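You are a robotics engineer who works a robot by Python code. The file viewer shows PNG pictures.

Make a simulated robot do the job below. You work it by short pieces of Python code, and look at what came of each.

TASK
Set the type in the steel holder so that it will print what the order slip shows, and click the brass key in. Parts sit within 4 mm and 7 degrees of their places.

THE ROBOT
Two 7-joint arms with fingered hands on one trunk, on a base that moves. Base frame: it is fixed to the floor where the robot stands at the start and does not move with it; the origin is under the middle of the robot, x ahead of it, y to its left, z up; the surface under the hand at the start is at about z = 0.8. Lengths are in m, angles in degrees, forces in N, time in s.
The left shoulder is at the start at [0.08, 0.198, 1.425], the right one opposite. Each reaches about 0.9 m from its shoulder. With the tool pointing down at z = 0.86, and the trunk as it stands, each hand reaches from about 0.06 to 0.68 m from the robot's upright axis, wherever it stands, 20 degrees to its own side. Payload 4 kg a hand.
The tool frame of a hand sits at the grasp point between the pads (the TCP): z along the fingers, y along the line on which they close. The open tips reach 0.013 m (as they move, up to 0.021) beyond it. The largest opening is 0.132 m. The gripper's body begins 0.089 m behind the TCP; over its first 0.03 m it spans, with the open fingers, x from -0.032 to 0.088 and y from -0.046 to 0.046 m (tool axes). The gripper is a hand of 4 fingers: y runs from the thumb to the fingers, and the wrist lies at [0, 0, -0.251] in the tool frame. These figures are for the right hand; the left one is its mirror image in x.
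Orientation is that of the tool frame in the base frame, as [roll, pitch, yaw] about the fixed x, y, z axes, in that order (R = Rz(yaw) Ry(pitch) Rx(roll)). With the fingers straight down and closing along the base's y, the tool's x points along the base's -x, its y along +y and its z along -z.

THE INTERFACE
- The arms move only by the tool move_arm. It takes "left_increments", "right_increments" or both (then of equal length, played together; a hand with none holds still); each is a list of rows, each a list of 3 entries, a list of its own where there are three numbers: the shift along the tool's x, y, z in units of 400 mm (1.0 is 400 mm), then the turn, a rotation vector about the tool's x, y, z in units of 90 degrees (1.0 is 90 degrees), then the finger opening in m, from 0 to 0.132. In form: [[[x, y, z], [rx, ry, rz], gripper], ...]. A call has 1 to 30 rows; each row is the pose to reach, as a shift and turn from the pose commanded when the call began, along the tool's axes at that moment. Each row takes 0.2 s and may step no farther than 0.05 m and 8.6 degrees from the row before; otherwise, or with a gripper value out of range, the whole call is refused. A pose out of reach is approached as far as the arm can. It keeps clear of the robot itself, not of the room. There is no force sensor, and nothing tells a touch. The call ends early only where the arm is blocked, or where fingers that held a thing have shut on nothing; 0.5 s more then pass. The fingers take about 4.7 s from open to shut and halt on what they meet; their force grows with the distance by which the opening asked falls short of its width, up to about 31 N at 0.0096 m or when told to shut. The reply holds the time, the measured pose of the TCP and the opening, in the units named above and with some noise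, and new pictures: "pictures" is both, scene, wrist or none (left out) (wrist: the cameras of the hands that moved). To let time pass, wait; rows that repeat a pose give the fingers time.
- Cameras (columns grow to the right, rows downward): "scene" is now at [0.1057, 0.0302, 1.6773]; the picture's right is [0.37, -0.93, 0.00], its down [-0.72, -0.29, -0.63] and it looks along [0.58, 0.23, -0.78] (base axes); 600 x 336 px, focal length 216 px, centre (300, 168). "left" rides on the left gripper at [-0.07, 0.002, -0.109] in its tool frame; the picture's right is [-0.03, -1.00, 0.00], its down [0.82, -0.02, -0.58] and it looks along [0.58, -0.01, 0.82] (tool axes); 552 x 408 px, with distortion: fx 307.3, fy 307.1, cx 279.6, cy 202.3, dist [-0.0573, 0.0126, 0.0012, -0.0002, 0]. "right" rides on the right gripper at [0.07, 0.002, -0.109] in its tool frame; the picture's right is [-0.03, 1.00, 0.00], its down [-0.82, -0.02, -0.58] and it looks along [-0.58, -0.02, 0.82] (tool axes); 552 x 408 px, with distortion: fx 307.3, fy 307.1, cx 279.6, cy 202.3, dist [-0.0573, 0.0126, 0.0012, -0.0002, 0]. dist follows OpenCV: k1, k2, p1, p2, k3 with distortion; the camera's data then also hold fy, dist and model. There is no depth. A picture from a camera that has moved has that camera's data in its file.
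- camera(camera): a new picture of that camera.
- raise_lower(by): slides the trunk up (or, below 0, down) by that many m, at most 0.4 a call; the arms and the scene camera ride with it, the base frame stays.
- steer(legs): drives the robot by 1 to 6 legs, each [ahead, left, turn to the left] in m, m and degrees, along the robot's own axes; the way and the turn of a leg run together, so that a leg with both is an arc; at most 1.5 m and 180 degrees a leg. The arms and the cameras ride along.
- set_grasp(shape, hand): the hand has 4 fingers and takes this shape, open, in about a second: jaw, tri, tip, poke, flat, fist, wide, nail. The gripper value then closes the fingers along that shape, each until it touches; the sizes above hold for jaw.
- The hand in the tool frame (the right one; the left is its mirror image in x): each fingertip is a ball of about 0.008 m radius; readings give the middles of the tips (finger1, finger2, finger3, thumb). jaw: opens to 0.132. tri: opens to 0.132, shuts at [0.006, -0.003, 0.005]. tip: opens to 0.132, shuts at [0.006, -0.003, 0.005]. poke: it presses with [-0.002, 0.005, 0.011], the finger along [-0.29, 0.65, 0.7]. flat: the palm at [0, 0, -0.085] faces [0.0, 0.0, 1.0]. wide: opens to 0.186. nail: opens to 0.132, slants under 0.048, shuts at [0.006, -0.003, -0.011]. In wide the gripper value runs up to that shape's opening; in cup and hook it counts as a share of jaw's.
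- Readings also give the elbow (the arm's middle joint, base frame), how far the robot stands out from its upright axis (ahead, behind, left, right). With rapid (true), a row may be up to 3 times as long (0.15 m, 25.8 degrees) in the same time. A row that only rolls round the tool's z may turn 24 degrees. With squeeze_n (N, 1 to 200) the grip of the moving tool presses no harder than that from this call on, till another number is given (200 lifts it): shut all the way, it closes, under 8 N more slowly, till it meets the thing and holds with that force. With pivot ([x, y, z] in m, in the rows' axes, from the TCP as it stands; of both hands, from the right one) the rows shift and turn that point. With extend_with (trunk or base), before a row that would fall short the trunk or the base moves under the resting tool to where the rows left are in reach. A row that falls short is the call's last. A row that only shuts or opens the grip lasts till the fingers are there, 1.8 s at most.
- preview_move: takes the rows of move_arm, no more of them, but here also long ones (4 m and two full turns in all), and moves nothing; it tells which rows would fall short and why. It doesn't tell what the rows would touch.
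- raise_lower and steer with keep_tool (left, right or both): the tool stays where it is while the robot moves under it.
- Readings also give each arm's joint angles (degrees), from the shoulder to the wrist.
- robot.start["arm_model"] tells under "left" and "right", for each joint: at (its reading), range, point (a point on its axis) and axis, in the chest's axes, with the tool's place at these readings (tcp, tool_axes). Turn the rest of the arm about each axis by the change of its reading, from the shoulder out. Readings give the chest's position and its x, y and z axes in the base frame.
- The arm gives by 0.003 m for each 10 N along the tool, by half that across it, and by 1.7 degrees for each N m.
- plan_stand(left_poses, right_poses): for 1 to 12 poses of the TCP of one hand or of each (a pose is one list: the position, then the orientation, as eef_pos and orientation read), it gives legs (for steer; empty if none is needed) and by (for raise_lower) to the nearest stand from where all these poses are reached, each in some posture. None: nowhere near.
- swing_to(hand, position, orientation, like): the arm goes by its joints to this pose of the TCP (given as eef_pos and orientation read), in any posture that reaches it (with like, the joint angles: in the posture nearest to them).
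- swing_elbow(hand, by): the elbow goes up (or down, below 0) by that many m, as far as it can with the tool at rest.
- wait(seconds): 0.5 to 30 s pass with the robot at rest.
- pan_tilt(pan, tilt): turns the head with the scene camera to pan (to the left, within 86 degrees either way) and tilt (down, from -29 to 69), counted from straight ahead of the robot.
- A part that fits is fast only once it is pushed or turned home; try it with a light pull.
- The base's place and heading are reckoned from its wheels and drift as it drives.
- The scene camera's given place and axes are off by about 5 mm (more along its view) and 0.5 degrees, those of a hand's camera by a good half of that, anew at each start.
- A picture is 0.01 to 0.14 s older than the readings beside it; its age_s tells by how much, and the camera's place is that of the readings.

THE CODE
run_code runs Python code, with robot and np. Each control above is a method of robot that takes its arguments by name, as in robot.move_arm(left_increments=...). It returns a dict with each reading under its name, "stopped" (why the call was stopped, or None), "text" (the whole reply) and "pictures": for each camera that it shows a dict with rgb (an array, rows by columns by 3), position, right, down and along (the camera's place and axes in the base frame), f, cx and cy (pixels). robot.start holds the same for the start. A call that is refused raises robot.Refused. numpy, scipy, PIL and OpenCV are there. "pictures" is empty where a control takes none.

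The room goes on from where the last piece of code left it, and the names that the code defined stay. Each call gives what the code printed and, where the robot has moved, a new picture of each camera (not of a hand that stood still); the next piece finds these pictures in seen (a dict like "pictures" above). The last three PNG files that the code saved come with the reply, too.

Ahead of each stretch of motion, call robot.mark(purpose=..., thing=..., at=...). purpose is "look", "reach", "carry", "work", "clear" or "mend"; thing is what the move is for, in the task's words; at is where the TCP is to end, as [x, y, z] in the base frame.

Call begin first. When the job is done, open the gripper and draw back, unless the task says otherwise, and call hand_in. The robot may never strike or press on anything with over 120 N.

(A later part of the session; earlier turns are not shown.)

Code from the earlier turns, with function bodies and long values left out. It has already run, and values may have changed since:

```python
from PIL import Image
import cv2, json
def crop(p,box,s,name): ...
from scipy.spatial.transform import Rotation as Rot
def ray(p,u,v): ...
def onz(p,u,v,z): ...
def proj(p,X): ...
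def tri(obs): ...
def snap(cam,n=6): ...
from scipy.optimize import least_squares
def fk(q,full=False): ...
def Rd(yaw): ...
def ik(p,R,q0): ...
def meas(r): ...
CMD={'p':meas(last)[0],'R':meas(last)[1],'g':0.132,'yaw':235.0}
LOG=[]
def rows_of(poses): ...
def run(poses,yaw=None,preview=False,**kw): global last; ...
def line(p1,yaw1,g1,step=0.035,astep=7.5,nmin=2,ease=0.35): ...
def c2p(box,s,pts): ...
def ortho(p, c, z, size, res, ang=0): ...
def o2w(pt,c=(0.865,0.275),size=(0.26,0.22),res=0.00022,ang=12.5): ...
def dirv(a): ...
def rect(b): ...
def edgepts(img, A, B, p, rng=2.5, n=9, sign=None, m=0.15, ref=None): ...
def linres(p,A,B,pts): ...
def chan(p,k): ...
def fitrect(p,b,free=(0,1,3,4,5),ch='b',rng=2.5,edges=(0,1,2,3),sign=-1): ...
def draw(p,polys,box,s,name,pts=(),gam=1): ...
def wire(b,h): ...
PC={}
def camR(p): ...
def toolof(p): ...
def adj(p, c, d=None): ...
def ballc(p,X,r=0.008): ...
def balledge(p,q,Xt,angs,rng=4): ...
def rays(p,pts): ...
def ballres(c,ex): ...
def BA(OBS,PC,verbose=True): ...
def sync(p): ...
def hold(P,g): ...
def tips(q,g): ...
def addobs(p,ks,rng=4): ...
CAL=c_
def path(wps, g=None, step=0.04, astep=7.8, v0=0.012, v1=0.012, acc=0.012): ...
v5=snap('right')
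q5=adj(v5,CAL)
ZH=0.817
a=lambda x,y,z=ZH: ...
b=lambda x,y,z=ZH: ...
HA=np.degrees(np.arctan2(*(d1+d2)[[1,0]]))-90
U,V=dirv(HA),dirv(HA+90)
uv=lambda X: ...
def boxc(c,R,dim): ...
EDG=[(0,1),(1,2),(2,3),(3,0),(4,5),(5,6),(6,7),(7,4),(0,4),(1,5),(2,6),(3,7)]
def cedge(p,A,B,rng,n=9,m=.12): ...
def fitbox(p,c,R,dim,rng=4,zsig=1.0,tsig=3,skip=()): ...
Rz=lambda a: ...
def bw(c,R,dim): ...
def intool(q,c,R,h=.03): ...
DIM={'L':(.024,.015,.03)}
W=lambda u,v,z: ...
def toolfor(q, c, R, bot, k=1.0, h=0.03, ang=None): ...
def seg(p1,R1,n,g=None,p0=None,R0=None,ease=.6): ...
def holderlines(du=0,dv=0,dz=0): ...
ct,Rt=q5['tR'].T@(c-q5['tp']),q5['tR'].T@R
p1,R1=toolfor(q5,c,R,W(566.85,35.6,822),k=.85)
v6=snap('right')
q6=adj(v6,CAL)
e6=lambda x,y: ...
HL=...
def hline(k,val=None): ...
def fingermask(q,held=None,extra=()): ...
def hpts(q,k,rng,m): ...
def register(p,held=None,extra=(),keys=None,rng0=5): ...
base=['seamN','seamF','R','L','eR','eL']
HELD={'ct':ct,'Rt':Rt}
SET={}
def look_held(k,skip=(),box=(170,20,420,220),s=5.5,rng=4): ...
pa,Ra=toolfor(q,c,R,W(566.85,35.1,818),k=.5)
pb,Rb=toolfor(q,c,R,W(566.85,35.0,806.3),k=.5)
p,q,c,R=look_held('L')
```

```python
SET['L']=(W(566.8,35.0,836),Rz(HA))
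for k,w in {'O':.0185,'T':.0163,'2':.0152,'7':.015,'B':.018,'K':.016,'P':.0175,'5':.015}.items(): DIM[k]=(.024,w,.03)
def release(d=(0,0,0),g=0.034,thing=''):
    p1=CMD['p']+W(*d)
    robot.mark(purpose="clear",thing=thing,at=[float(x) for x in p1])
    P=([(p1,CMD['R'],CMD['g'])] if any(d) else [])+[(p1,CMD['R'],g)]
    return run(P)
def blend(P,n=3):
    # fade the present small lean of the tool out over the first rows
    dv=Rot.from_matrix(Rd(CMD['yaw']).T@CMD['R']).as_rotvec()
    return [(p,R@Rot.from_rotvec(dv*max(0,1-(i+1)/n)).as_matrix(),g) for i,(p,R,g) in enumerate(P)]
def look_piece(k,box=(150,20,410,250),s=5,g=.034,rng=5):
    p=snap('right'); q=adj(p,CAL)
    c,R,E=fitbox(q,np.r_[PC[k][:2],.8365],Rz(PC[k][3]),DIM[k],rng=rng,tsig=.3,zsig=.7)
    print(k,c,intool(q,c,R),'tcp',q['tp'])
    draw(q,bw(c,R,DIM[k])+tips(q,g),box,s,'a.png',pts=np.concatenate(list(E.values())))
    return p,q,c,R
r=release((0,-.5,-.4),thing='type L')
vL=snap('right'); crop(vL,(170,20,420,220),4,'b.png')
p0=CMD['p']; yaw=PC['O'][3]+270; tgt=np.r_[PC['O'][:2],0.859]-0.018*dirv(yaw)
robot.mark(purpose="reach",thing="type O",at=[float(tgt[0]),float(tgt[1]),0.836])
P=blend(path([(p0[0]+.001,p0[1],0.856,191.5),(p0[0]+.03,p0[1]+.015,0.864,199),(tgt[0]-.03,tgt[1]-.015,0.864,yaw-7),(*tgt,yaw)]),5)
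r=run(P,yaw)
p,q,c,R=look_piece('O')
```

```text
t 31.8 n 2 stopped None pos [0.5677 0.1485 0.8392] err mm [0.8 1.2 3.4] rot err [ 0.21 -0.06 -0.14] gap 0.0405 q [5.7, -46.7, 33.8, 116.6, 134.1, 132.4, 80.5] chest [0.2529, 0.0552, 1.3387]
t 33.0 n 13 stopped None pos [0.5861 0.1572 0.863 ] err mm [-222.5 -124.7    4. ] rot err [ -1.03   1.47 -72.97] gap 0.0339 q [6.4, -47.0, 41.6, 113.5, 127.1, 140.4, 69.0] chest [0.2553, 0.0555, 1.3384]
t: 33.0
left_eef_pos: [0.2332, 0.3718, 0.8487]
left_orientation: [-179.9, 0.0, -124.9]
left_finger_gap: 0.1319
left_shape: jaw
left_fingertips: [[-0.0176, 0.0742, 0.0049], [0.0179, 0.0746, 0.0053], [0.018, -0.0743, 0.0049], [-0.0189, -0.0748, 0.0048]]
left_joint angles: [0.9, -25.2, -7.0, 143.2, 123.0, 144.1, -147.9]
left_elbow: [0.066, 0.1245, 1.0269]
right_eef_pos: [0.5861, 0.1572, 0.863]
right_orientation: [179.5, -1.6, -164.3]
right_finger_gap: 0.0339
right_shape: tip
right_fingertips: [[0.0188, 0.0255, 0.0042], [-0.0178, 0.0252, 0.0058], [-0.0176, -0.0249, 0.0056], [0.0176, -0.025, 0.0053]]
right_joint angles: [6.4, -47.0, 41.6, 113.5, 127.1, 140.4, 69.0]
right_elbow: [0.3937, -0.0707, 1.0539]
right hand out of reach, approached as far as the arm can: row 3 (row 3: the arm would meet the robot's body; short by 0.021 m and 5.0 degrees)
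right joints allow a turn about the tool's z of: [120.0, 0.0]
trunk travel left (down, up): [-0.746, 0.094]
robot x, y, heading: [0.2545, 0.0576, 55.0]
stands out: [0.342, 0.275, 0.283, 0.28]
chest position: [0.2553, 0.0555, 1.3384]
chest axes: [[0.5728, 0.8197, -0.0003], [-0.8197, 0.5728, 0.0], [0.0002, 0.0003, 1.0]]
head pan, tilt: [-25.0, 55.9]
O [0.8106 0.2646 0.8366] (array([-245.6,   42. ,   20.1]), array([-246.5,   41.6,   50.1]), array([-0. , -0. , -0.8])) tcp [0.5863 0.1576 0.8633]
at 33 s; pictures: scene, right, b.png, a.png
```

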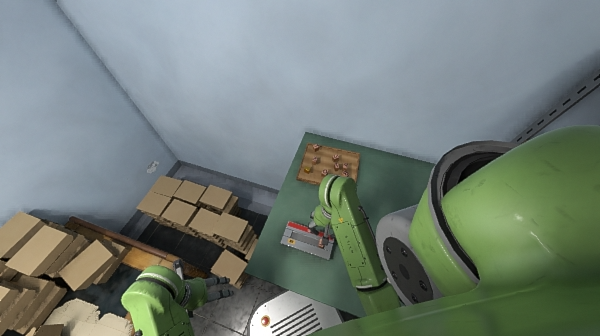

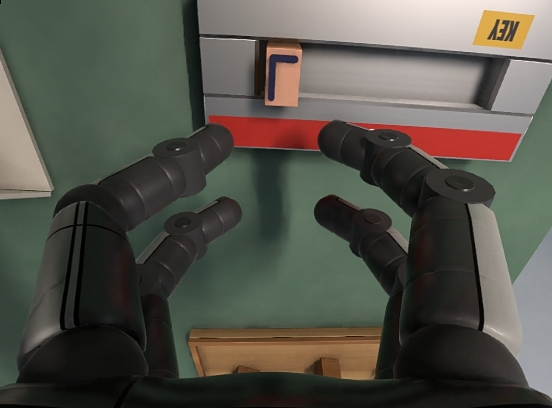

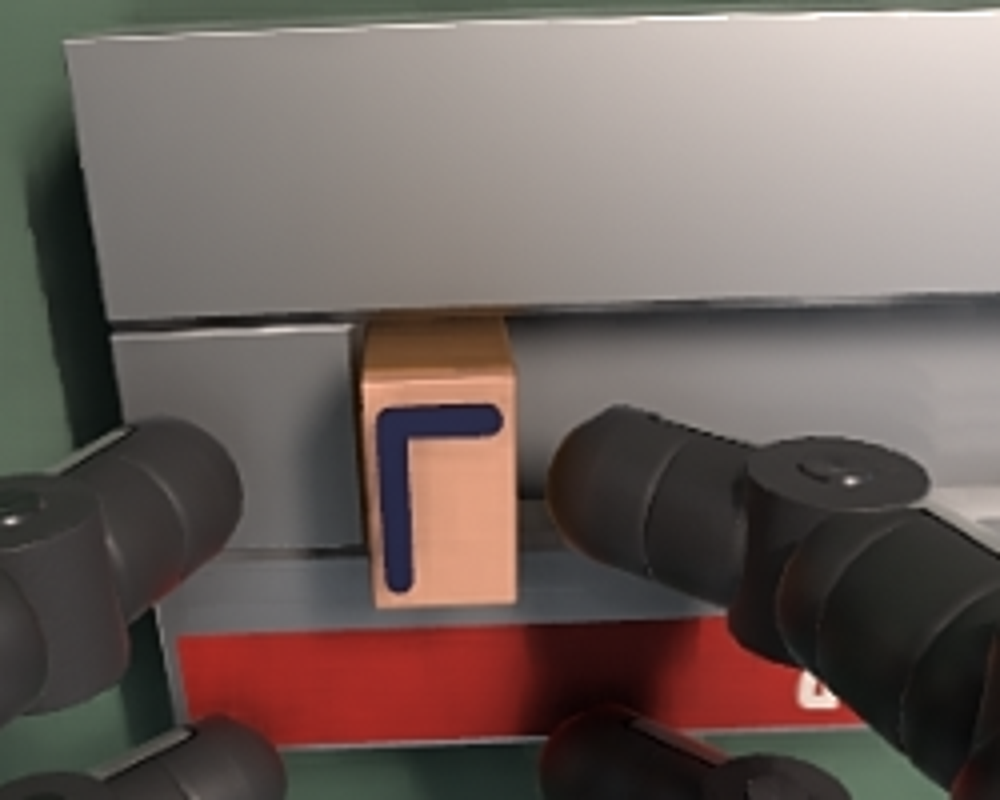

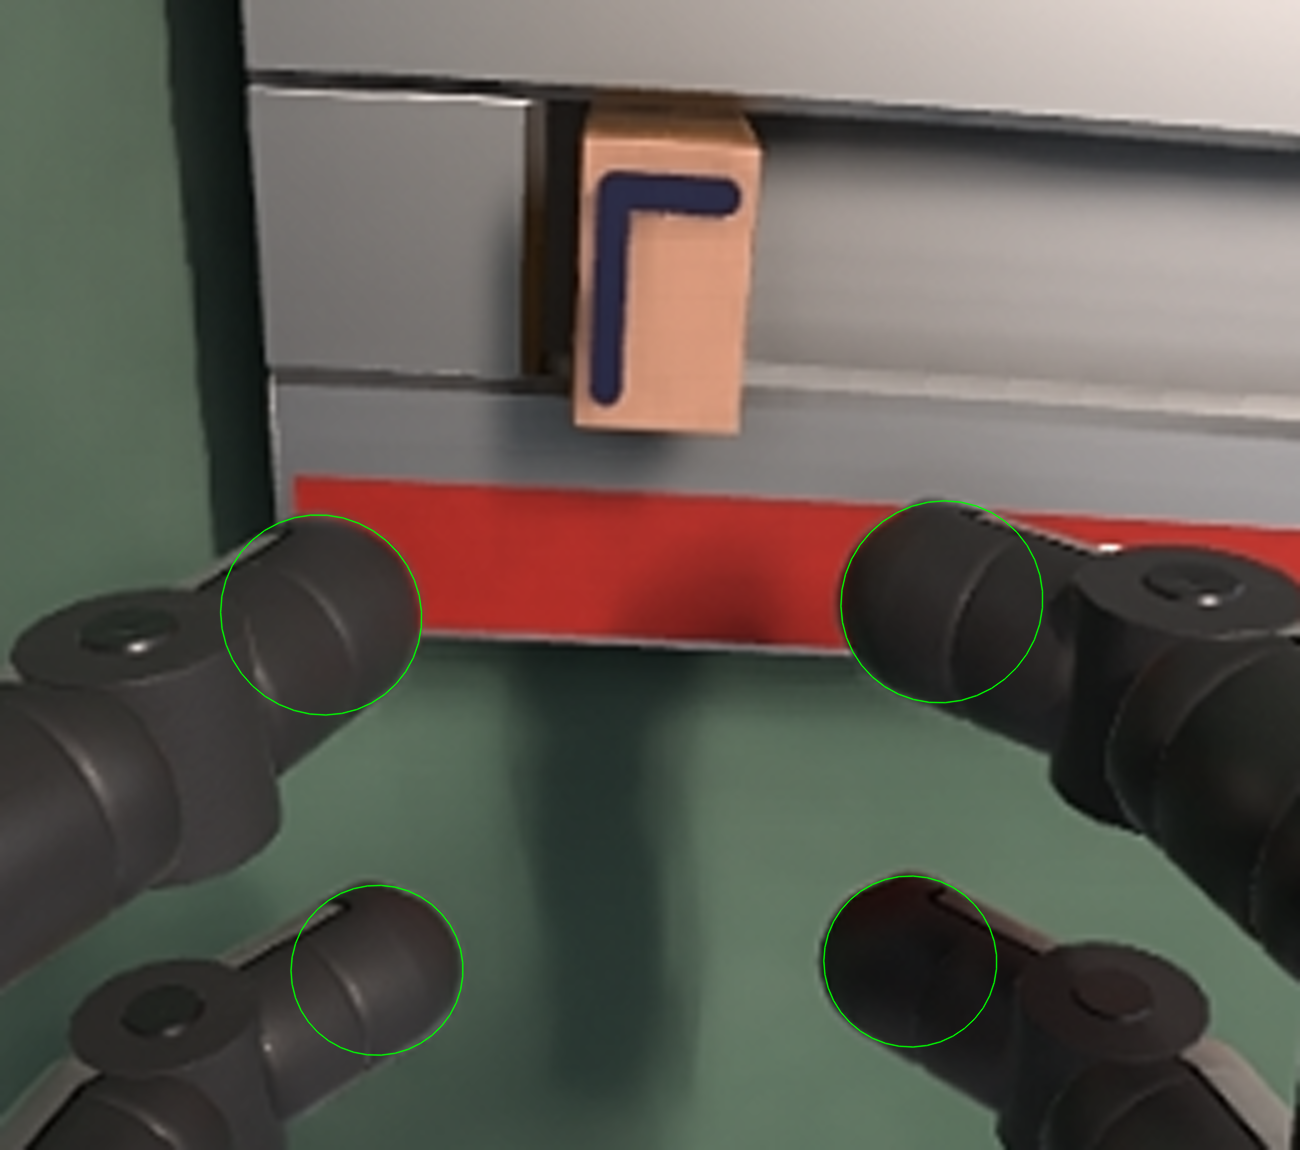

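```python
sync(p); CMD['yaw']=195.7
q,E=register(p,extra=[boxc(*SET['L'],DIM['L'])])
c,R,E=fitbox(q,*SET['L'],DIM['L'],rng=5,zsig=.5,tsig=.5,skip=(4,5,6,7,8,9,10,11)); print(uv(c),intool(q,c,R)[2])
def prev(poses):
    t=run(poses,preview=True); return t.split('\n')[0][:260]
print(prev([(np.array([0.7,0.21,0.864]),Rd(195),.034)]))
for x,y in [(0.6,0.17),(0.63,0.19),(0.66,0.2),(0.7,0.21),(0.75,0.24),(0.8,0.28),(0.9,0.3)]:
    print(x,y,prev([(np.array([x,y,0.864]),Rd(a_),.034) for a_ in range(195,420,10)]))
```

```text
reg [-0.13 -1.54 -1.54 -0.02  0.01  0.03] n 148 med 0.115
[566.8  34.2 835.8] [-0.   0.1 10.5]
every row is in reach
0.6 0.17 right hand would fall short: row 20, 21, 22, 23 (row 20: joint 4, 6, 7 at its end (1 is at the shoulder); short by 0.001 m and 50.0 degrees; another posture of the arm reaches the last pose; with extend_with the robot looks for a place from which the rows are 
0.63 0.19 right hand would fall short: row 20, 21, 22, 23 (row 20: joint 6, 7 at its end (1 is at the shoulder); short by 0.002 m and 45.0 degrees; another posture of the arm reaches the last pose; with extend_with the robot looks for a place from which the rows are in 
0.66 0.2 right hand would fall short: row 20, 21, 22, 23 (row 20: joint 6, 7 at its end (1 is at the shoulder); short by 0.001 m and 42.0 degrees; another posture of the arm reaches the last pose; with extend_with the robot looks for a place from which the rows are in 
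0.7 0.21 right hand would fall short: row 20, 21, 22, 23 (row 20: joint 6, 7 at its end (1 is at the shoulder); short by 0.001 m and 38.0 degrees; another posture of the arm reaches the last pose; with extend_with the robot looks for a place from which the rows are in 
0.75 0.24 right hand would fall short: row 20, 21, 22, 23 (row 20: joint 7 at its end (1 is at the shoulder); short by 0.001 m and 39.0 degrees; another posture of the arm reaches the last pose; with extend_with the robot looks for a place from which the rows are in rea
0.8 0.28 right hand would fall short: row 20, 21, 22, 23 (row 20: joint 7 at its end (1 is at the shoulder); short by 0.0 m and 50.0 degrees; another posture of the arm reaches the last pose; with extend_with the robot looks for a place from which the rows are in reach
0.9 0.3 right hand would fall short: row 20, 21, 22, 23 (row 20: joint 7 at its end (1 is at the shoulder); short by 0.0 m and 59.0 degrees; another posture of the arm reaches the last pose; with extend_with the robot looks for a place from which the rows are in reach
at 33 s; pictures: scene
```

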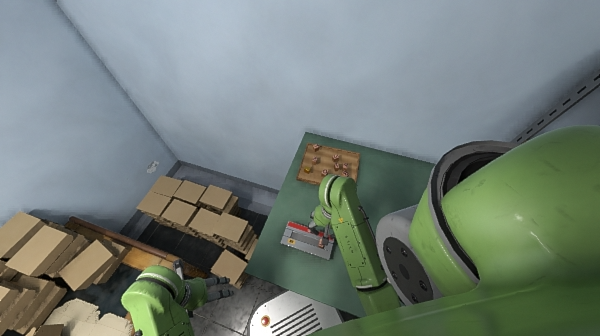

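```python
print(uv(q['position']))
print([uv(onz(q,*c2p((150,20),5,[x])[0],.836)) for x in[(584,143),(762,150),(739,434),(574,427)]],[uv(onz(q,*c2p((150,20),5,[x])[0],.817)) for x in[(527,100),(523,372)]])
draw(q,bw(c,R,DIM['L'])+holderlines(),(190,10,340,130),8,'a.png')
qL,E=register(vL,extra=[boxc(*SET['L'],DIM['L'])])
print([uv(onz(qL,*c2p((170,20),4,[x])[0],.836)) for x in[(359,376),(517,371),(517,602),(375,607)]])
yaw=PC['O'][3]+270; tgt=np.r_[PC['O'][:2],0.859]-0.018*dirv(yaw)
P=blend(path([(0.63,0.18,0.864,198),(tgt[0]-.03,tgt[1]-.015,0.864,yaw-9),(*tgt,yaw)]),3)
print(prev(P))
```

```text
[540.   35.8 974.1]
[array([555.4,  31.8, 836. ]), array([555.2,  46.4, 836. ]), array([578.7,  46.4, 836. ]), array([578.8,  31.6, 836. ])] [array([554.1,  25.9, 817. ]), array([578.9,  25.8, 817. ])]
reg [ 0.23 -1.56 -0.7   0.03 -0.01 -0.06] n 77 med 0.12
[array([554.1,  27.6, 836. ]), array([554.2,  42.4, 836. ]), array([578.3,  42.4, 836. ]), array([578.3,  27.7, 836. ])]
every row is in reach
at 33 s; pictures: scene, a.png
```

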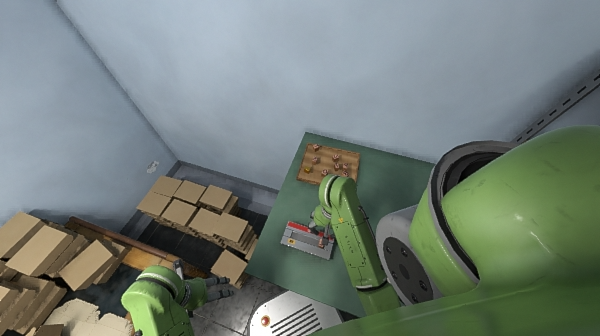

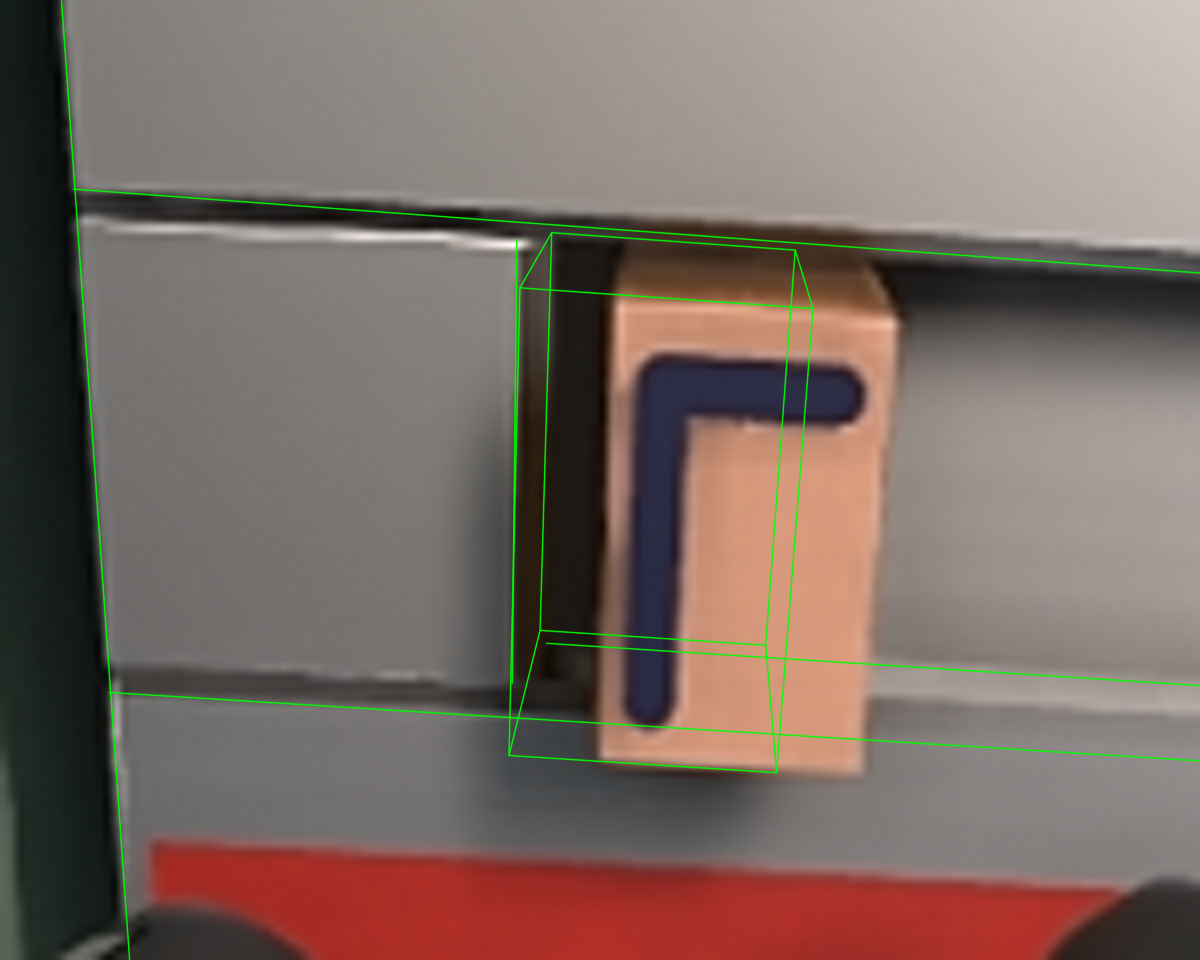

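```python
print(LOG[-2][1]['text'])
print(LOG[-3][1]['right_fingertips'])
ims=[x['pictures']['right']['rgb'][60:260,130:430] for x in vL['rs']]
Image.fromarray(np.vstack([np.hstack(ims[:3]),np.hstack(ims[3:])])).resize((1800,800)).save('a.png')
```

```text
t: 31.8
left_eef_pos: [0.2328, 0.3717, 0.8486]
left_orientation: [-179.8, 0.0, -124.9]
left_finger_gap: 0.1319
left_shape: jaw
left_fingertips: [[-0.0176, 0.0742, 0.0049], [0.0179, 0.0746, 0.0053], [0.018, -0.0743, 0.0049], [-0.0189, -0.0748, 0.0048]]
left_joint angles: [0.9, -25.2, -7.0, 143.1, 123.1, 144.0, -147.9]
left_elbow: [0.066, 0.1245, 1.0269]
right_eef_pos: [0.5677, 0.1485, 0.8392]
right_orientation: [178.7, -2.4, -169.0]
right_finger_gap: 0.0405
right_shape: tip
right_fingertips: [[0.0184, 0.022, 0.0045], [-0.0183, 0.022, 0.0048], [-0.0185, -0.0273, 0.0038], [0.0178, -0.0287, 0.0048]]
right_joint angles: [5.7, -46.7, 33.8, 116.6, 134.1, 132.4, 80.5]
right_elbow: [0.3814, -0.0875, 1.0521]
right joints allow a turn about the tool's z of: [0.0, -260.0]
trunk travel left (down, up): [-0.746, 0.094]
robot x, y, heading: [0.2545, 0.0576, 55.0]
stands out: [0.342, 0.275, 0.283, 0.275]
chest position: [0.2529, 0.0552, 1.3387]
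chest axes: [[0.5728, 0.8197, 0.0001], [-0.8197, 0.5728, -0.0004], [-0.0003, 0.0001, 1.0]]
head pan, tilt: [-25.0, 55.9]
[[0.0184, 0.0146, 0.0046], [-0.0174, 0.0098, 0.0043], [-0.0184, -0.0086, 0.0032], [0.0179, -0.0136, 0.0057]]
at 33 s; pictures: a.png
```

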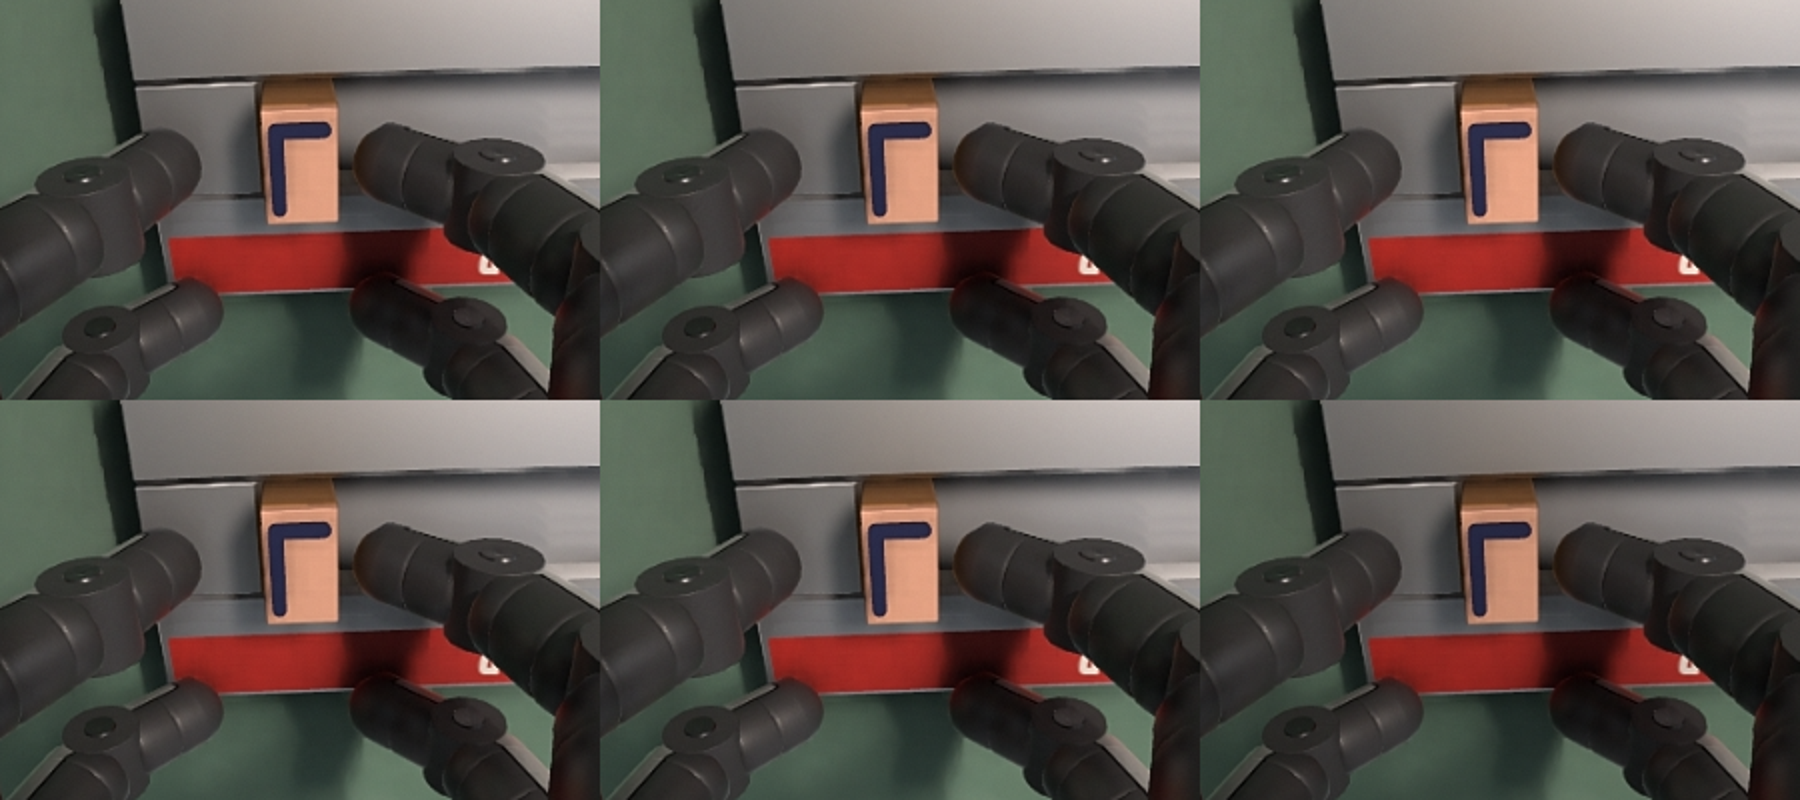

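```python
def go(P,yaw=None,**kw):
    t=prev(P)
    if 'every row is in reach' not in t: raise Exception(t)
    r=run(P,yaw,**kw)
    if r['stopped'] or 'out of reach' in r['text']: raise Exception('ended early')
    print([l for l in r['text'].split('\n') if 'allow' in l],r['right_fingertips'],r['right_elbow'])
    return r
r=go(P,yaw)
p,q,c,R=look_piece('O')
```

```text
t 37.2 n 13 stopped None pos [0.8072 0.2819 0.858 ] err mm [-1.4  0.  -1. ] rot err [-0.2  -0.1   0.23] gap 0.0339 q [16.7, -0.4, 41.6, 64.4, 130.3, 133.8, -10.1] chest [0.2568, 0.0563, 1.334]
["right joints allow a turn about the tool's z of: [190.0, -170.0]"] [[0.0188, 0.0255, 0.0042], [-0.0178, 0.0252, 0.0058], [-0.0176, -0.0249, 0.0056], [0.0176, -0.025, 0.0053]] [0.5674, 0.0944, 1.0624]
O [0.8089 0.2655 0.8339] (array([15.6,  0.5, 23.8]), array([15.3,  0.4, 53.7]), array([ 0.3, -0. ,  0.6])) tcp [0.8098 0.2812 0.8576]
at 37 s; pictures: scene, right, a.png
```

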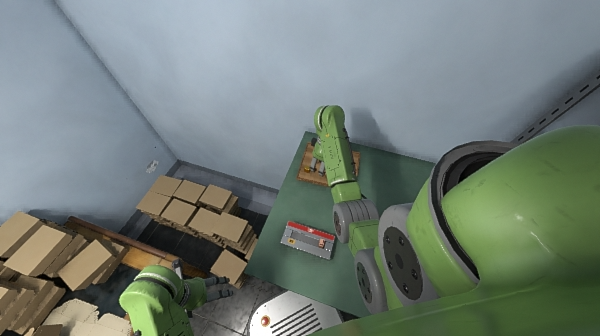

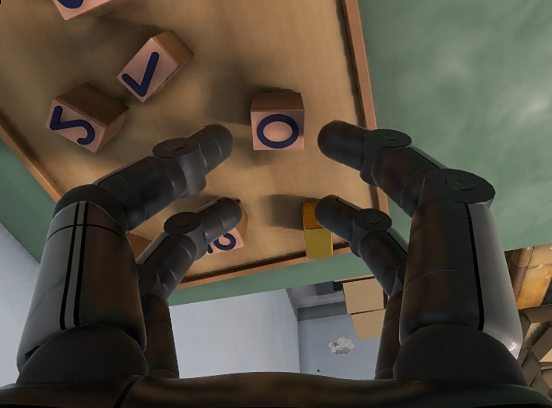

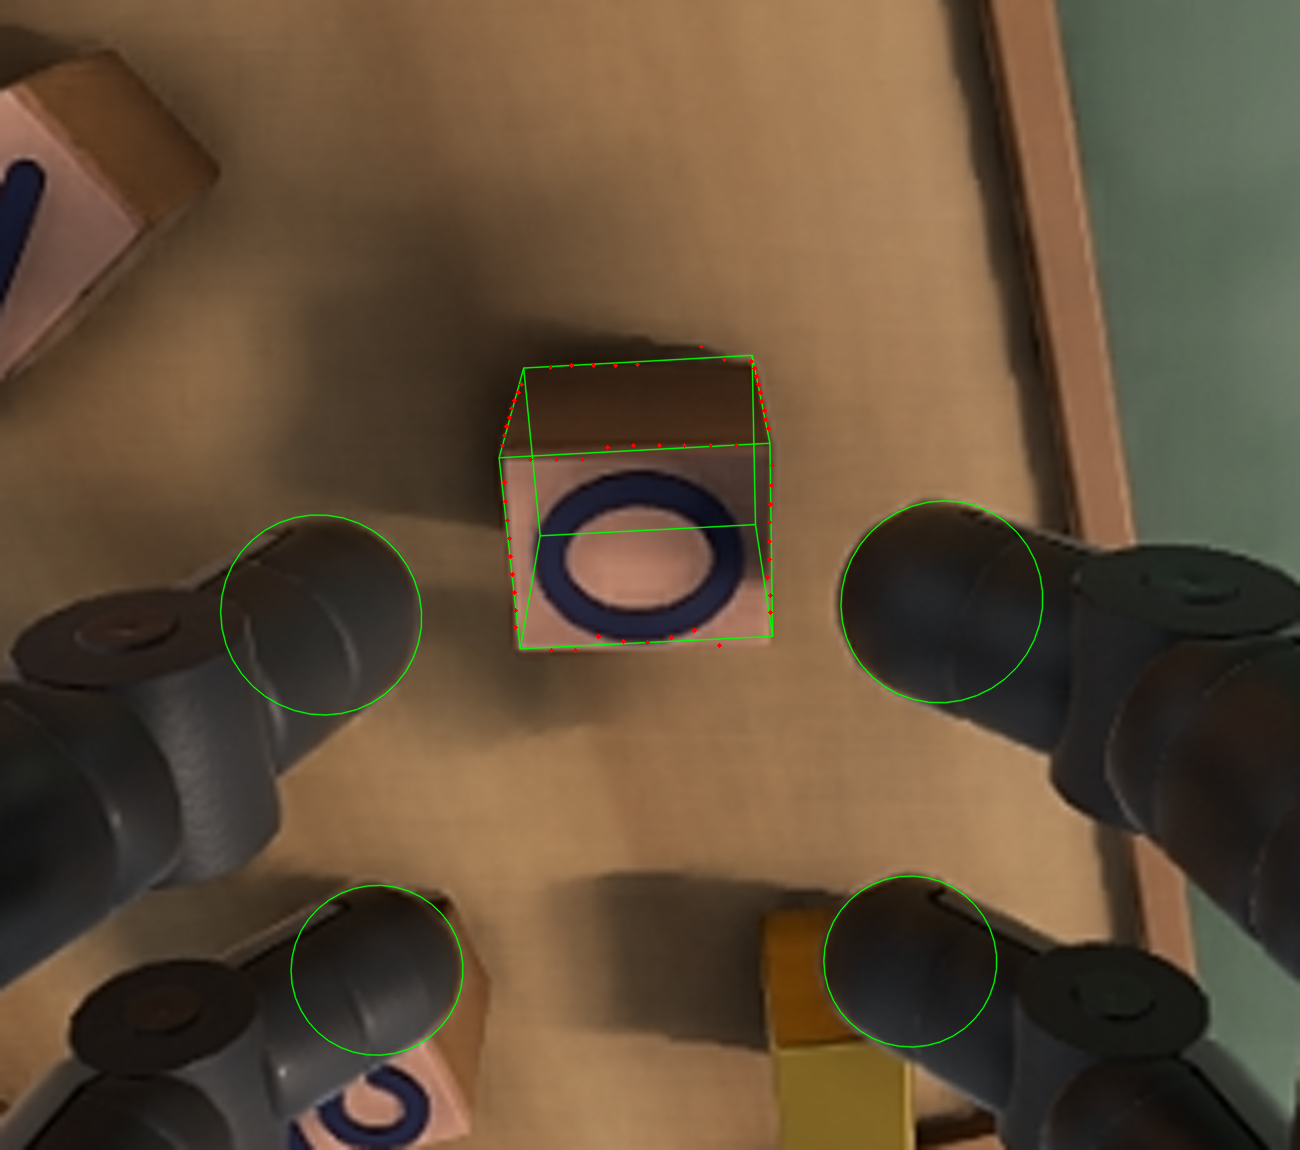

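```python
def grip(p,xy,yaw,z=0.8355,g=0.020,off=0.018,sq=8):
    sync(p)
    tgt=np.r_[xy,z]-off*dirv(yaw)
    P=seg(tgt,Rd(yaw),4)+[(tgt,Rd(yaw),g)]
    return go(P,yaw,squeeze_n=sq)
def look_grip(k,ang,off=.018,box=(150,20,410,250),s=5):
    p=snap('right'); q=adj(p,CAL)
    c,R,E=fitbox(q,q['tp']+q['tR']@np.array([off-.0005,0,.001]),Rz(ang),DIM[k],rng=3)
    HELD.update(ct=q['tR'].T@(c-q['tp']),Rt=q['tR'].T@R); print(c,intool(q,c,R),q['tp'])
    draw(q,bw(c,R,DIM[k]),box,s,'a.png',pts=np.concatenate(list(E.values())))
    return p,q,c,R
vO=p
r=grip(p,(0.8088,0.2650),269.4)
p,q,c,R=look_grip('O',-0.6)
```

```text
t 39.6 n 5 stopped None pos [0.8084 0.2836 0.8366] err mm [-0.6  0.6  1.1] rot err [ 0.4  -0.11 -0.5 ] gap 0.0198 q [16.6, 0.6, 37.5, 64.7, 134.4, 128.3, -6.3] chest [0.2568, 0.0562, 1.334]
["right joints allow a turn about the tool's z of: [180.0, -170.0]"] [[0.0176, 0.0168, 0.0049], [-0.0184, 0.0061, 0.0016], [-0.0183, -0.007, 0.0021], [0.0179, -0.0178, 0.0049]] [0.5648, 0.0895, 1.0558]
[0.8082 0.2657 0.8362] (array([18.3, -0.6, -0.1]), array([17.4, -0.5, 29.9]), array([ 2.1,  0. , -0.5])) [0.808  0.284  0.8363]
at 40 s; pictures: scene, right, a.png
```

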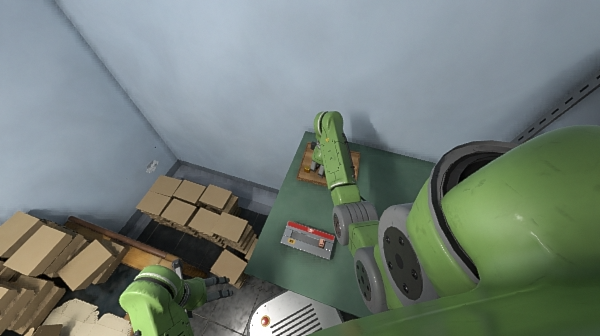

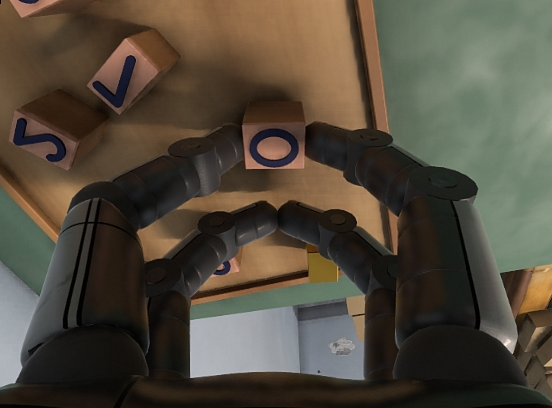

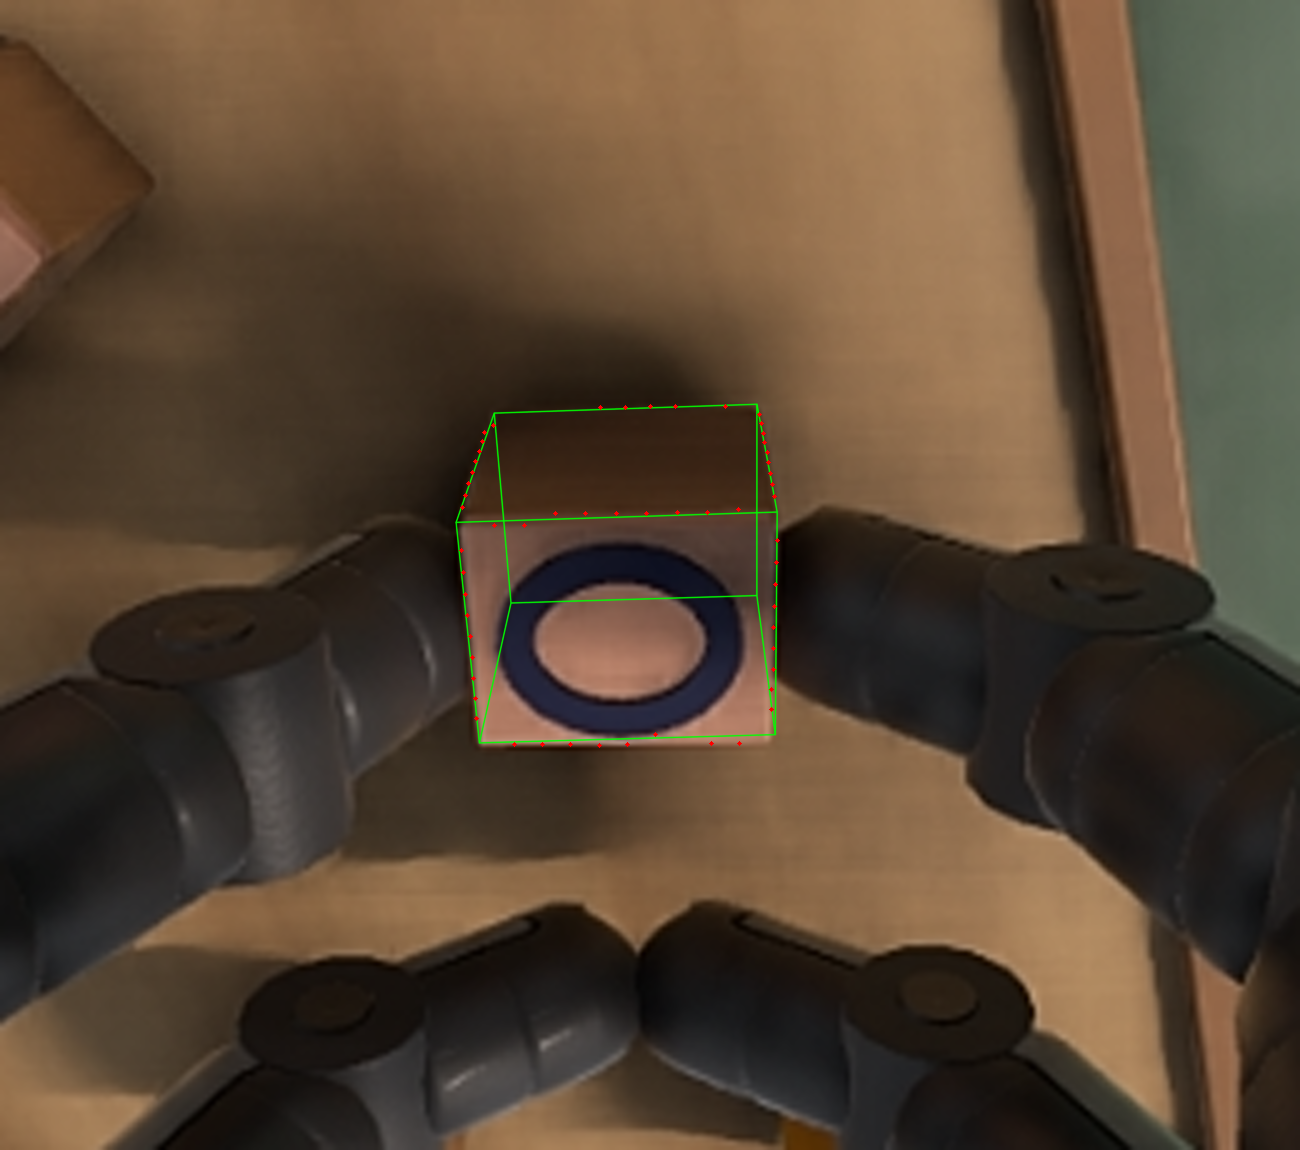

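```python
SET['L']=(W(567,39.1,836),Rz(HA))
sync(p); p0=CMD['p']; yaw=HA+270
tgt=W(566.85,60+17.5,854)
P=path([(p0[0]-.001,p0[1],0.856,269.6),(p0[0]-0.04,p0[1]-0.014,0.865,271),(*W(600,82,863),yaw-1),(*tgt,yaw)])
robot.mark(purpose="carry",thing="type O",at=[float(x) for x in W(566.85,52+18,837)])
r=go(P,yaw)
p,q,c,R=look_held('O',box=(150,20,410,250),s=5)
```

```text
t 42.8 n 11 stopped None pos [0.5401 0.1846 0.8532] err mm [-0.7 -2.1 -0.8] rot err [-0.12  0.08  0.33] gap 0.0194 q [-11.3, -48.9, 42.8, 112.6, 129.1, 135.7, 4.0] chest [0.2551, 0.0553, 1.3338]
["right joints allow a turn about the tool's z of: [180.0, -180.0]"] [[0.0179, 0.0189, 0.0052], [-0.0183, 0.0154, 0.0041], [-0.0179, -0.016, 0.0052], [0.0183, -0.0192, 0.0061]] [0.4178, -0.0922, 1.0534]
reg [ 1.15 -1.49 -1.37 -0.01  0.02  0.02] n 81 med 0.125
top [567.2  55.4 851.7] bottom [565.3  54.6 821.8] (array([18.1, -0.2,  0.4]), array([18.8,  1.6, 30.4]), array([-1.5,  3.6, 11.3]))
at 43 s; pictures: scene, right, a.png, b.png
```

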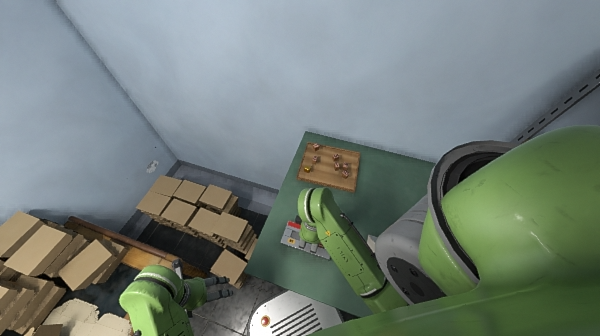

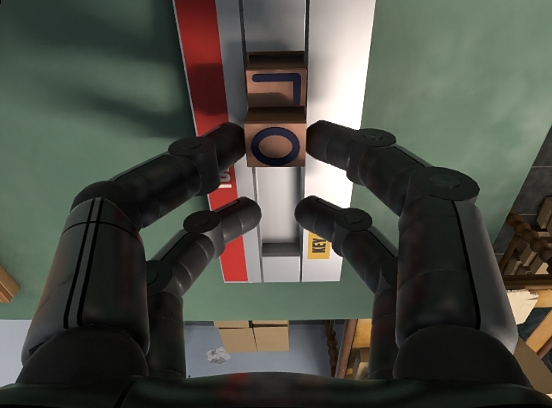

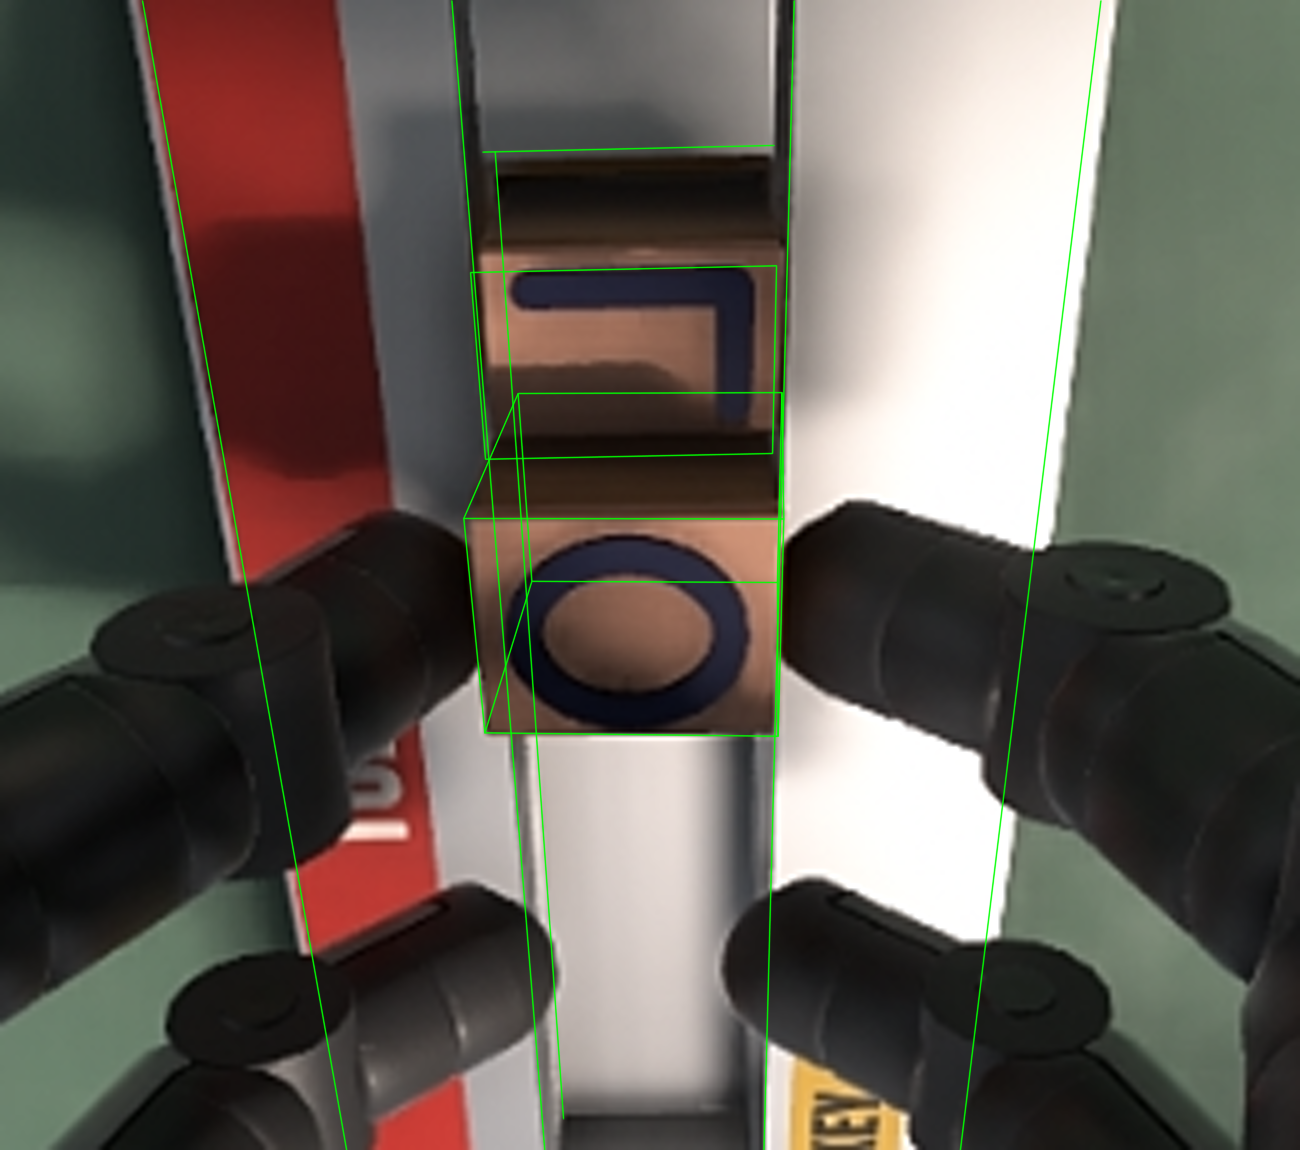

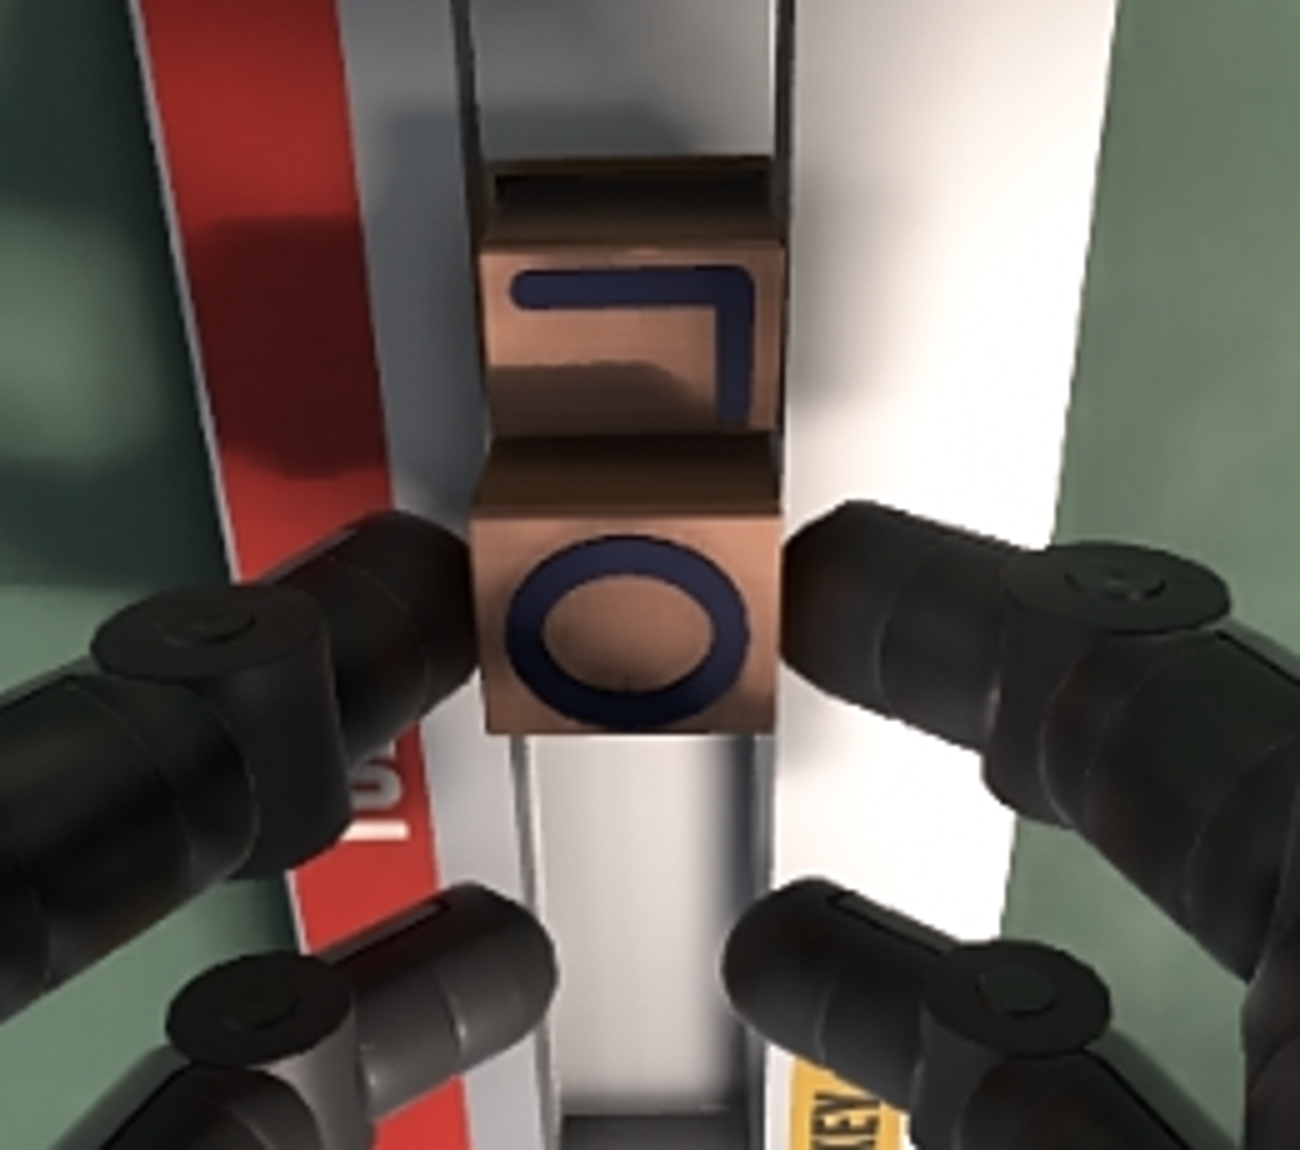

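```python
def fit_top(q,c,R,dim,rng=3,zsig=.7,free_w=False):
    # place and turn from the face's outline only; the lean is kept
    c0,R0=np.array(c,float),R.copy(); x=np.zeros(5)
    mk=lambda x:(c0+x[:3]/1000,Rz(x[3])@R0,(dim[0],dim[1]+x[4]/1000,dim[2]))
    for it in range(3):
        C=boxc(*mk(x)); E={e:cedge(q,C[EDG[e][0]],C[EDG[e][1]],rng if it==0 else 1.5,n=14,m=.06) for e in range(4)}
        def f(x):
            C=boxc(*mk(x)); return np.concatenate([linres(q,C[EDG[e][0]],C[EDG[e][1]],E[e])/.5 for e in E]+[[x[2]/zsig,x[4]/(1 if free_w else .02)]])
        x=least_squares(f,x,loss='cauchy').x
    return mk(x)
HELD['Rt']=Rd(270).T@Rot.from_euler('x',1.7,degrees=True).as_matrix()
c,R,dm=fit_top(q,c,q['tR']@HELD['Rt'],DIM['O'],free_w=True); print(uv(c),uv(c-R[:,2]*.03),intool(q,c,R),dm)
cL,RL,dm=fit_top(q,W(566.5,37.4,836),Rz(HA),DIM['L'],free_w=True); print(uv(cL),intool(q,cL,RL)[2],dm)
print(uv(q['position']),uv(q['tp']))
ee=lambda x,y,z:uv(onz(q,*c2p((150,20),5,[(x,y)])[0],z/1000))
print('eR',ee(630,158,817),'near outer',ee(1118,0,817),ee(1005,900,817),'far outer',ee(130,0,817),'floor end',ee(650,1115,806))
draw(q,bw(c,R,DIM['O'])+bw(cL,RL,DIM['L'])+[np.array(hline(k)) for k in HL],(170,0,390,300),4.5,'a.png')
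```

```text
[567.1  56.2 850. ] [567.   56.9 820. ] (array([17.3, -0.1,  2.2]), array([16.4, -0.1, 32.2]), array([ 1.5,  0.1, 10.6])) (0.024, np.float64(0.01836500227926382), 0.03)
[566.1  37.1 837.2] [ 0.   0.  10.9] (0.024, np.float64(0.014397009098287715), 0.03)
[563.8   5.3 962.7] [566.9  73.5 852.1]
eR [566.6  26.3 817. ] near outer [525.7  14.6 817. ] [525.8 105.2 817. ] far outer [607.9  12.8 817. ] floor end [567.5 147.5 806. ]
at 43 s; pictures: a.png
```

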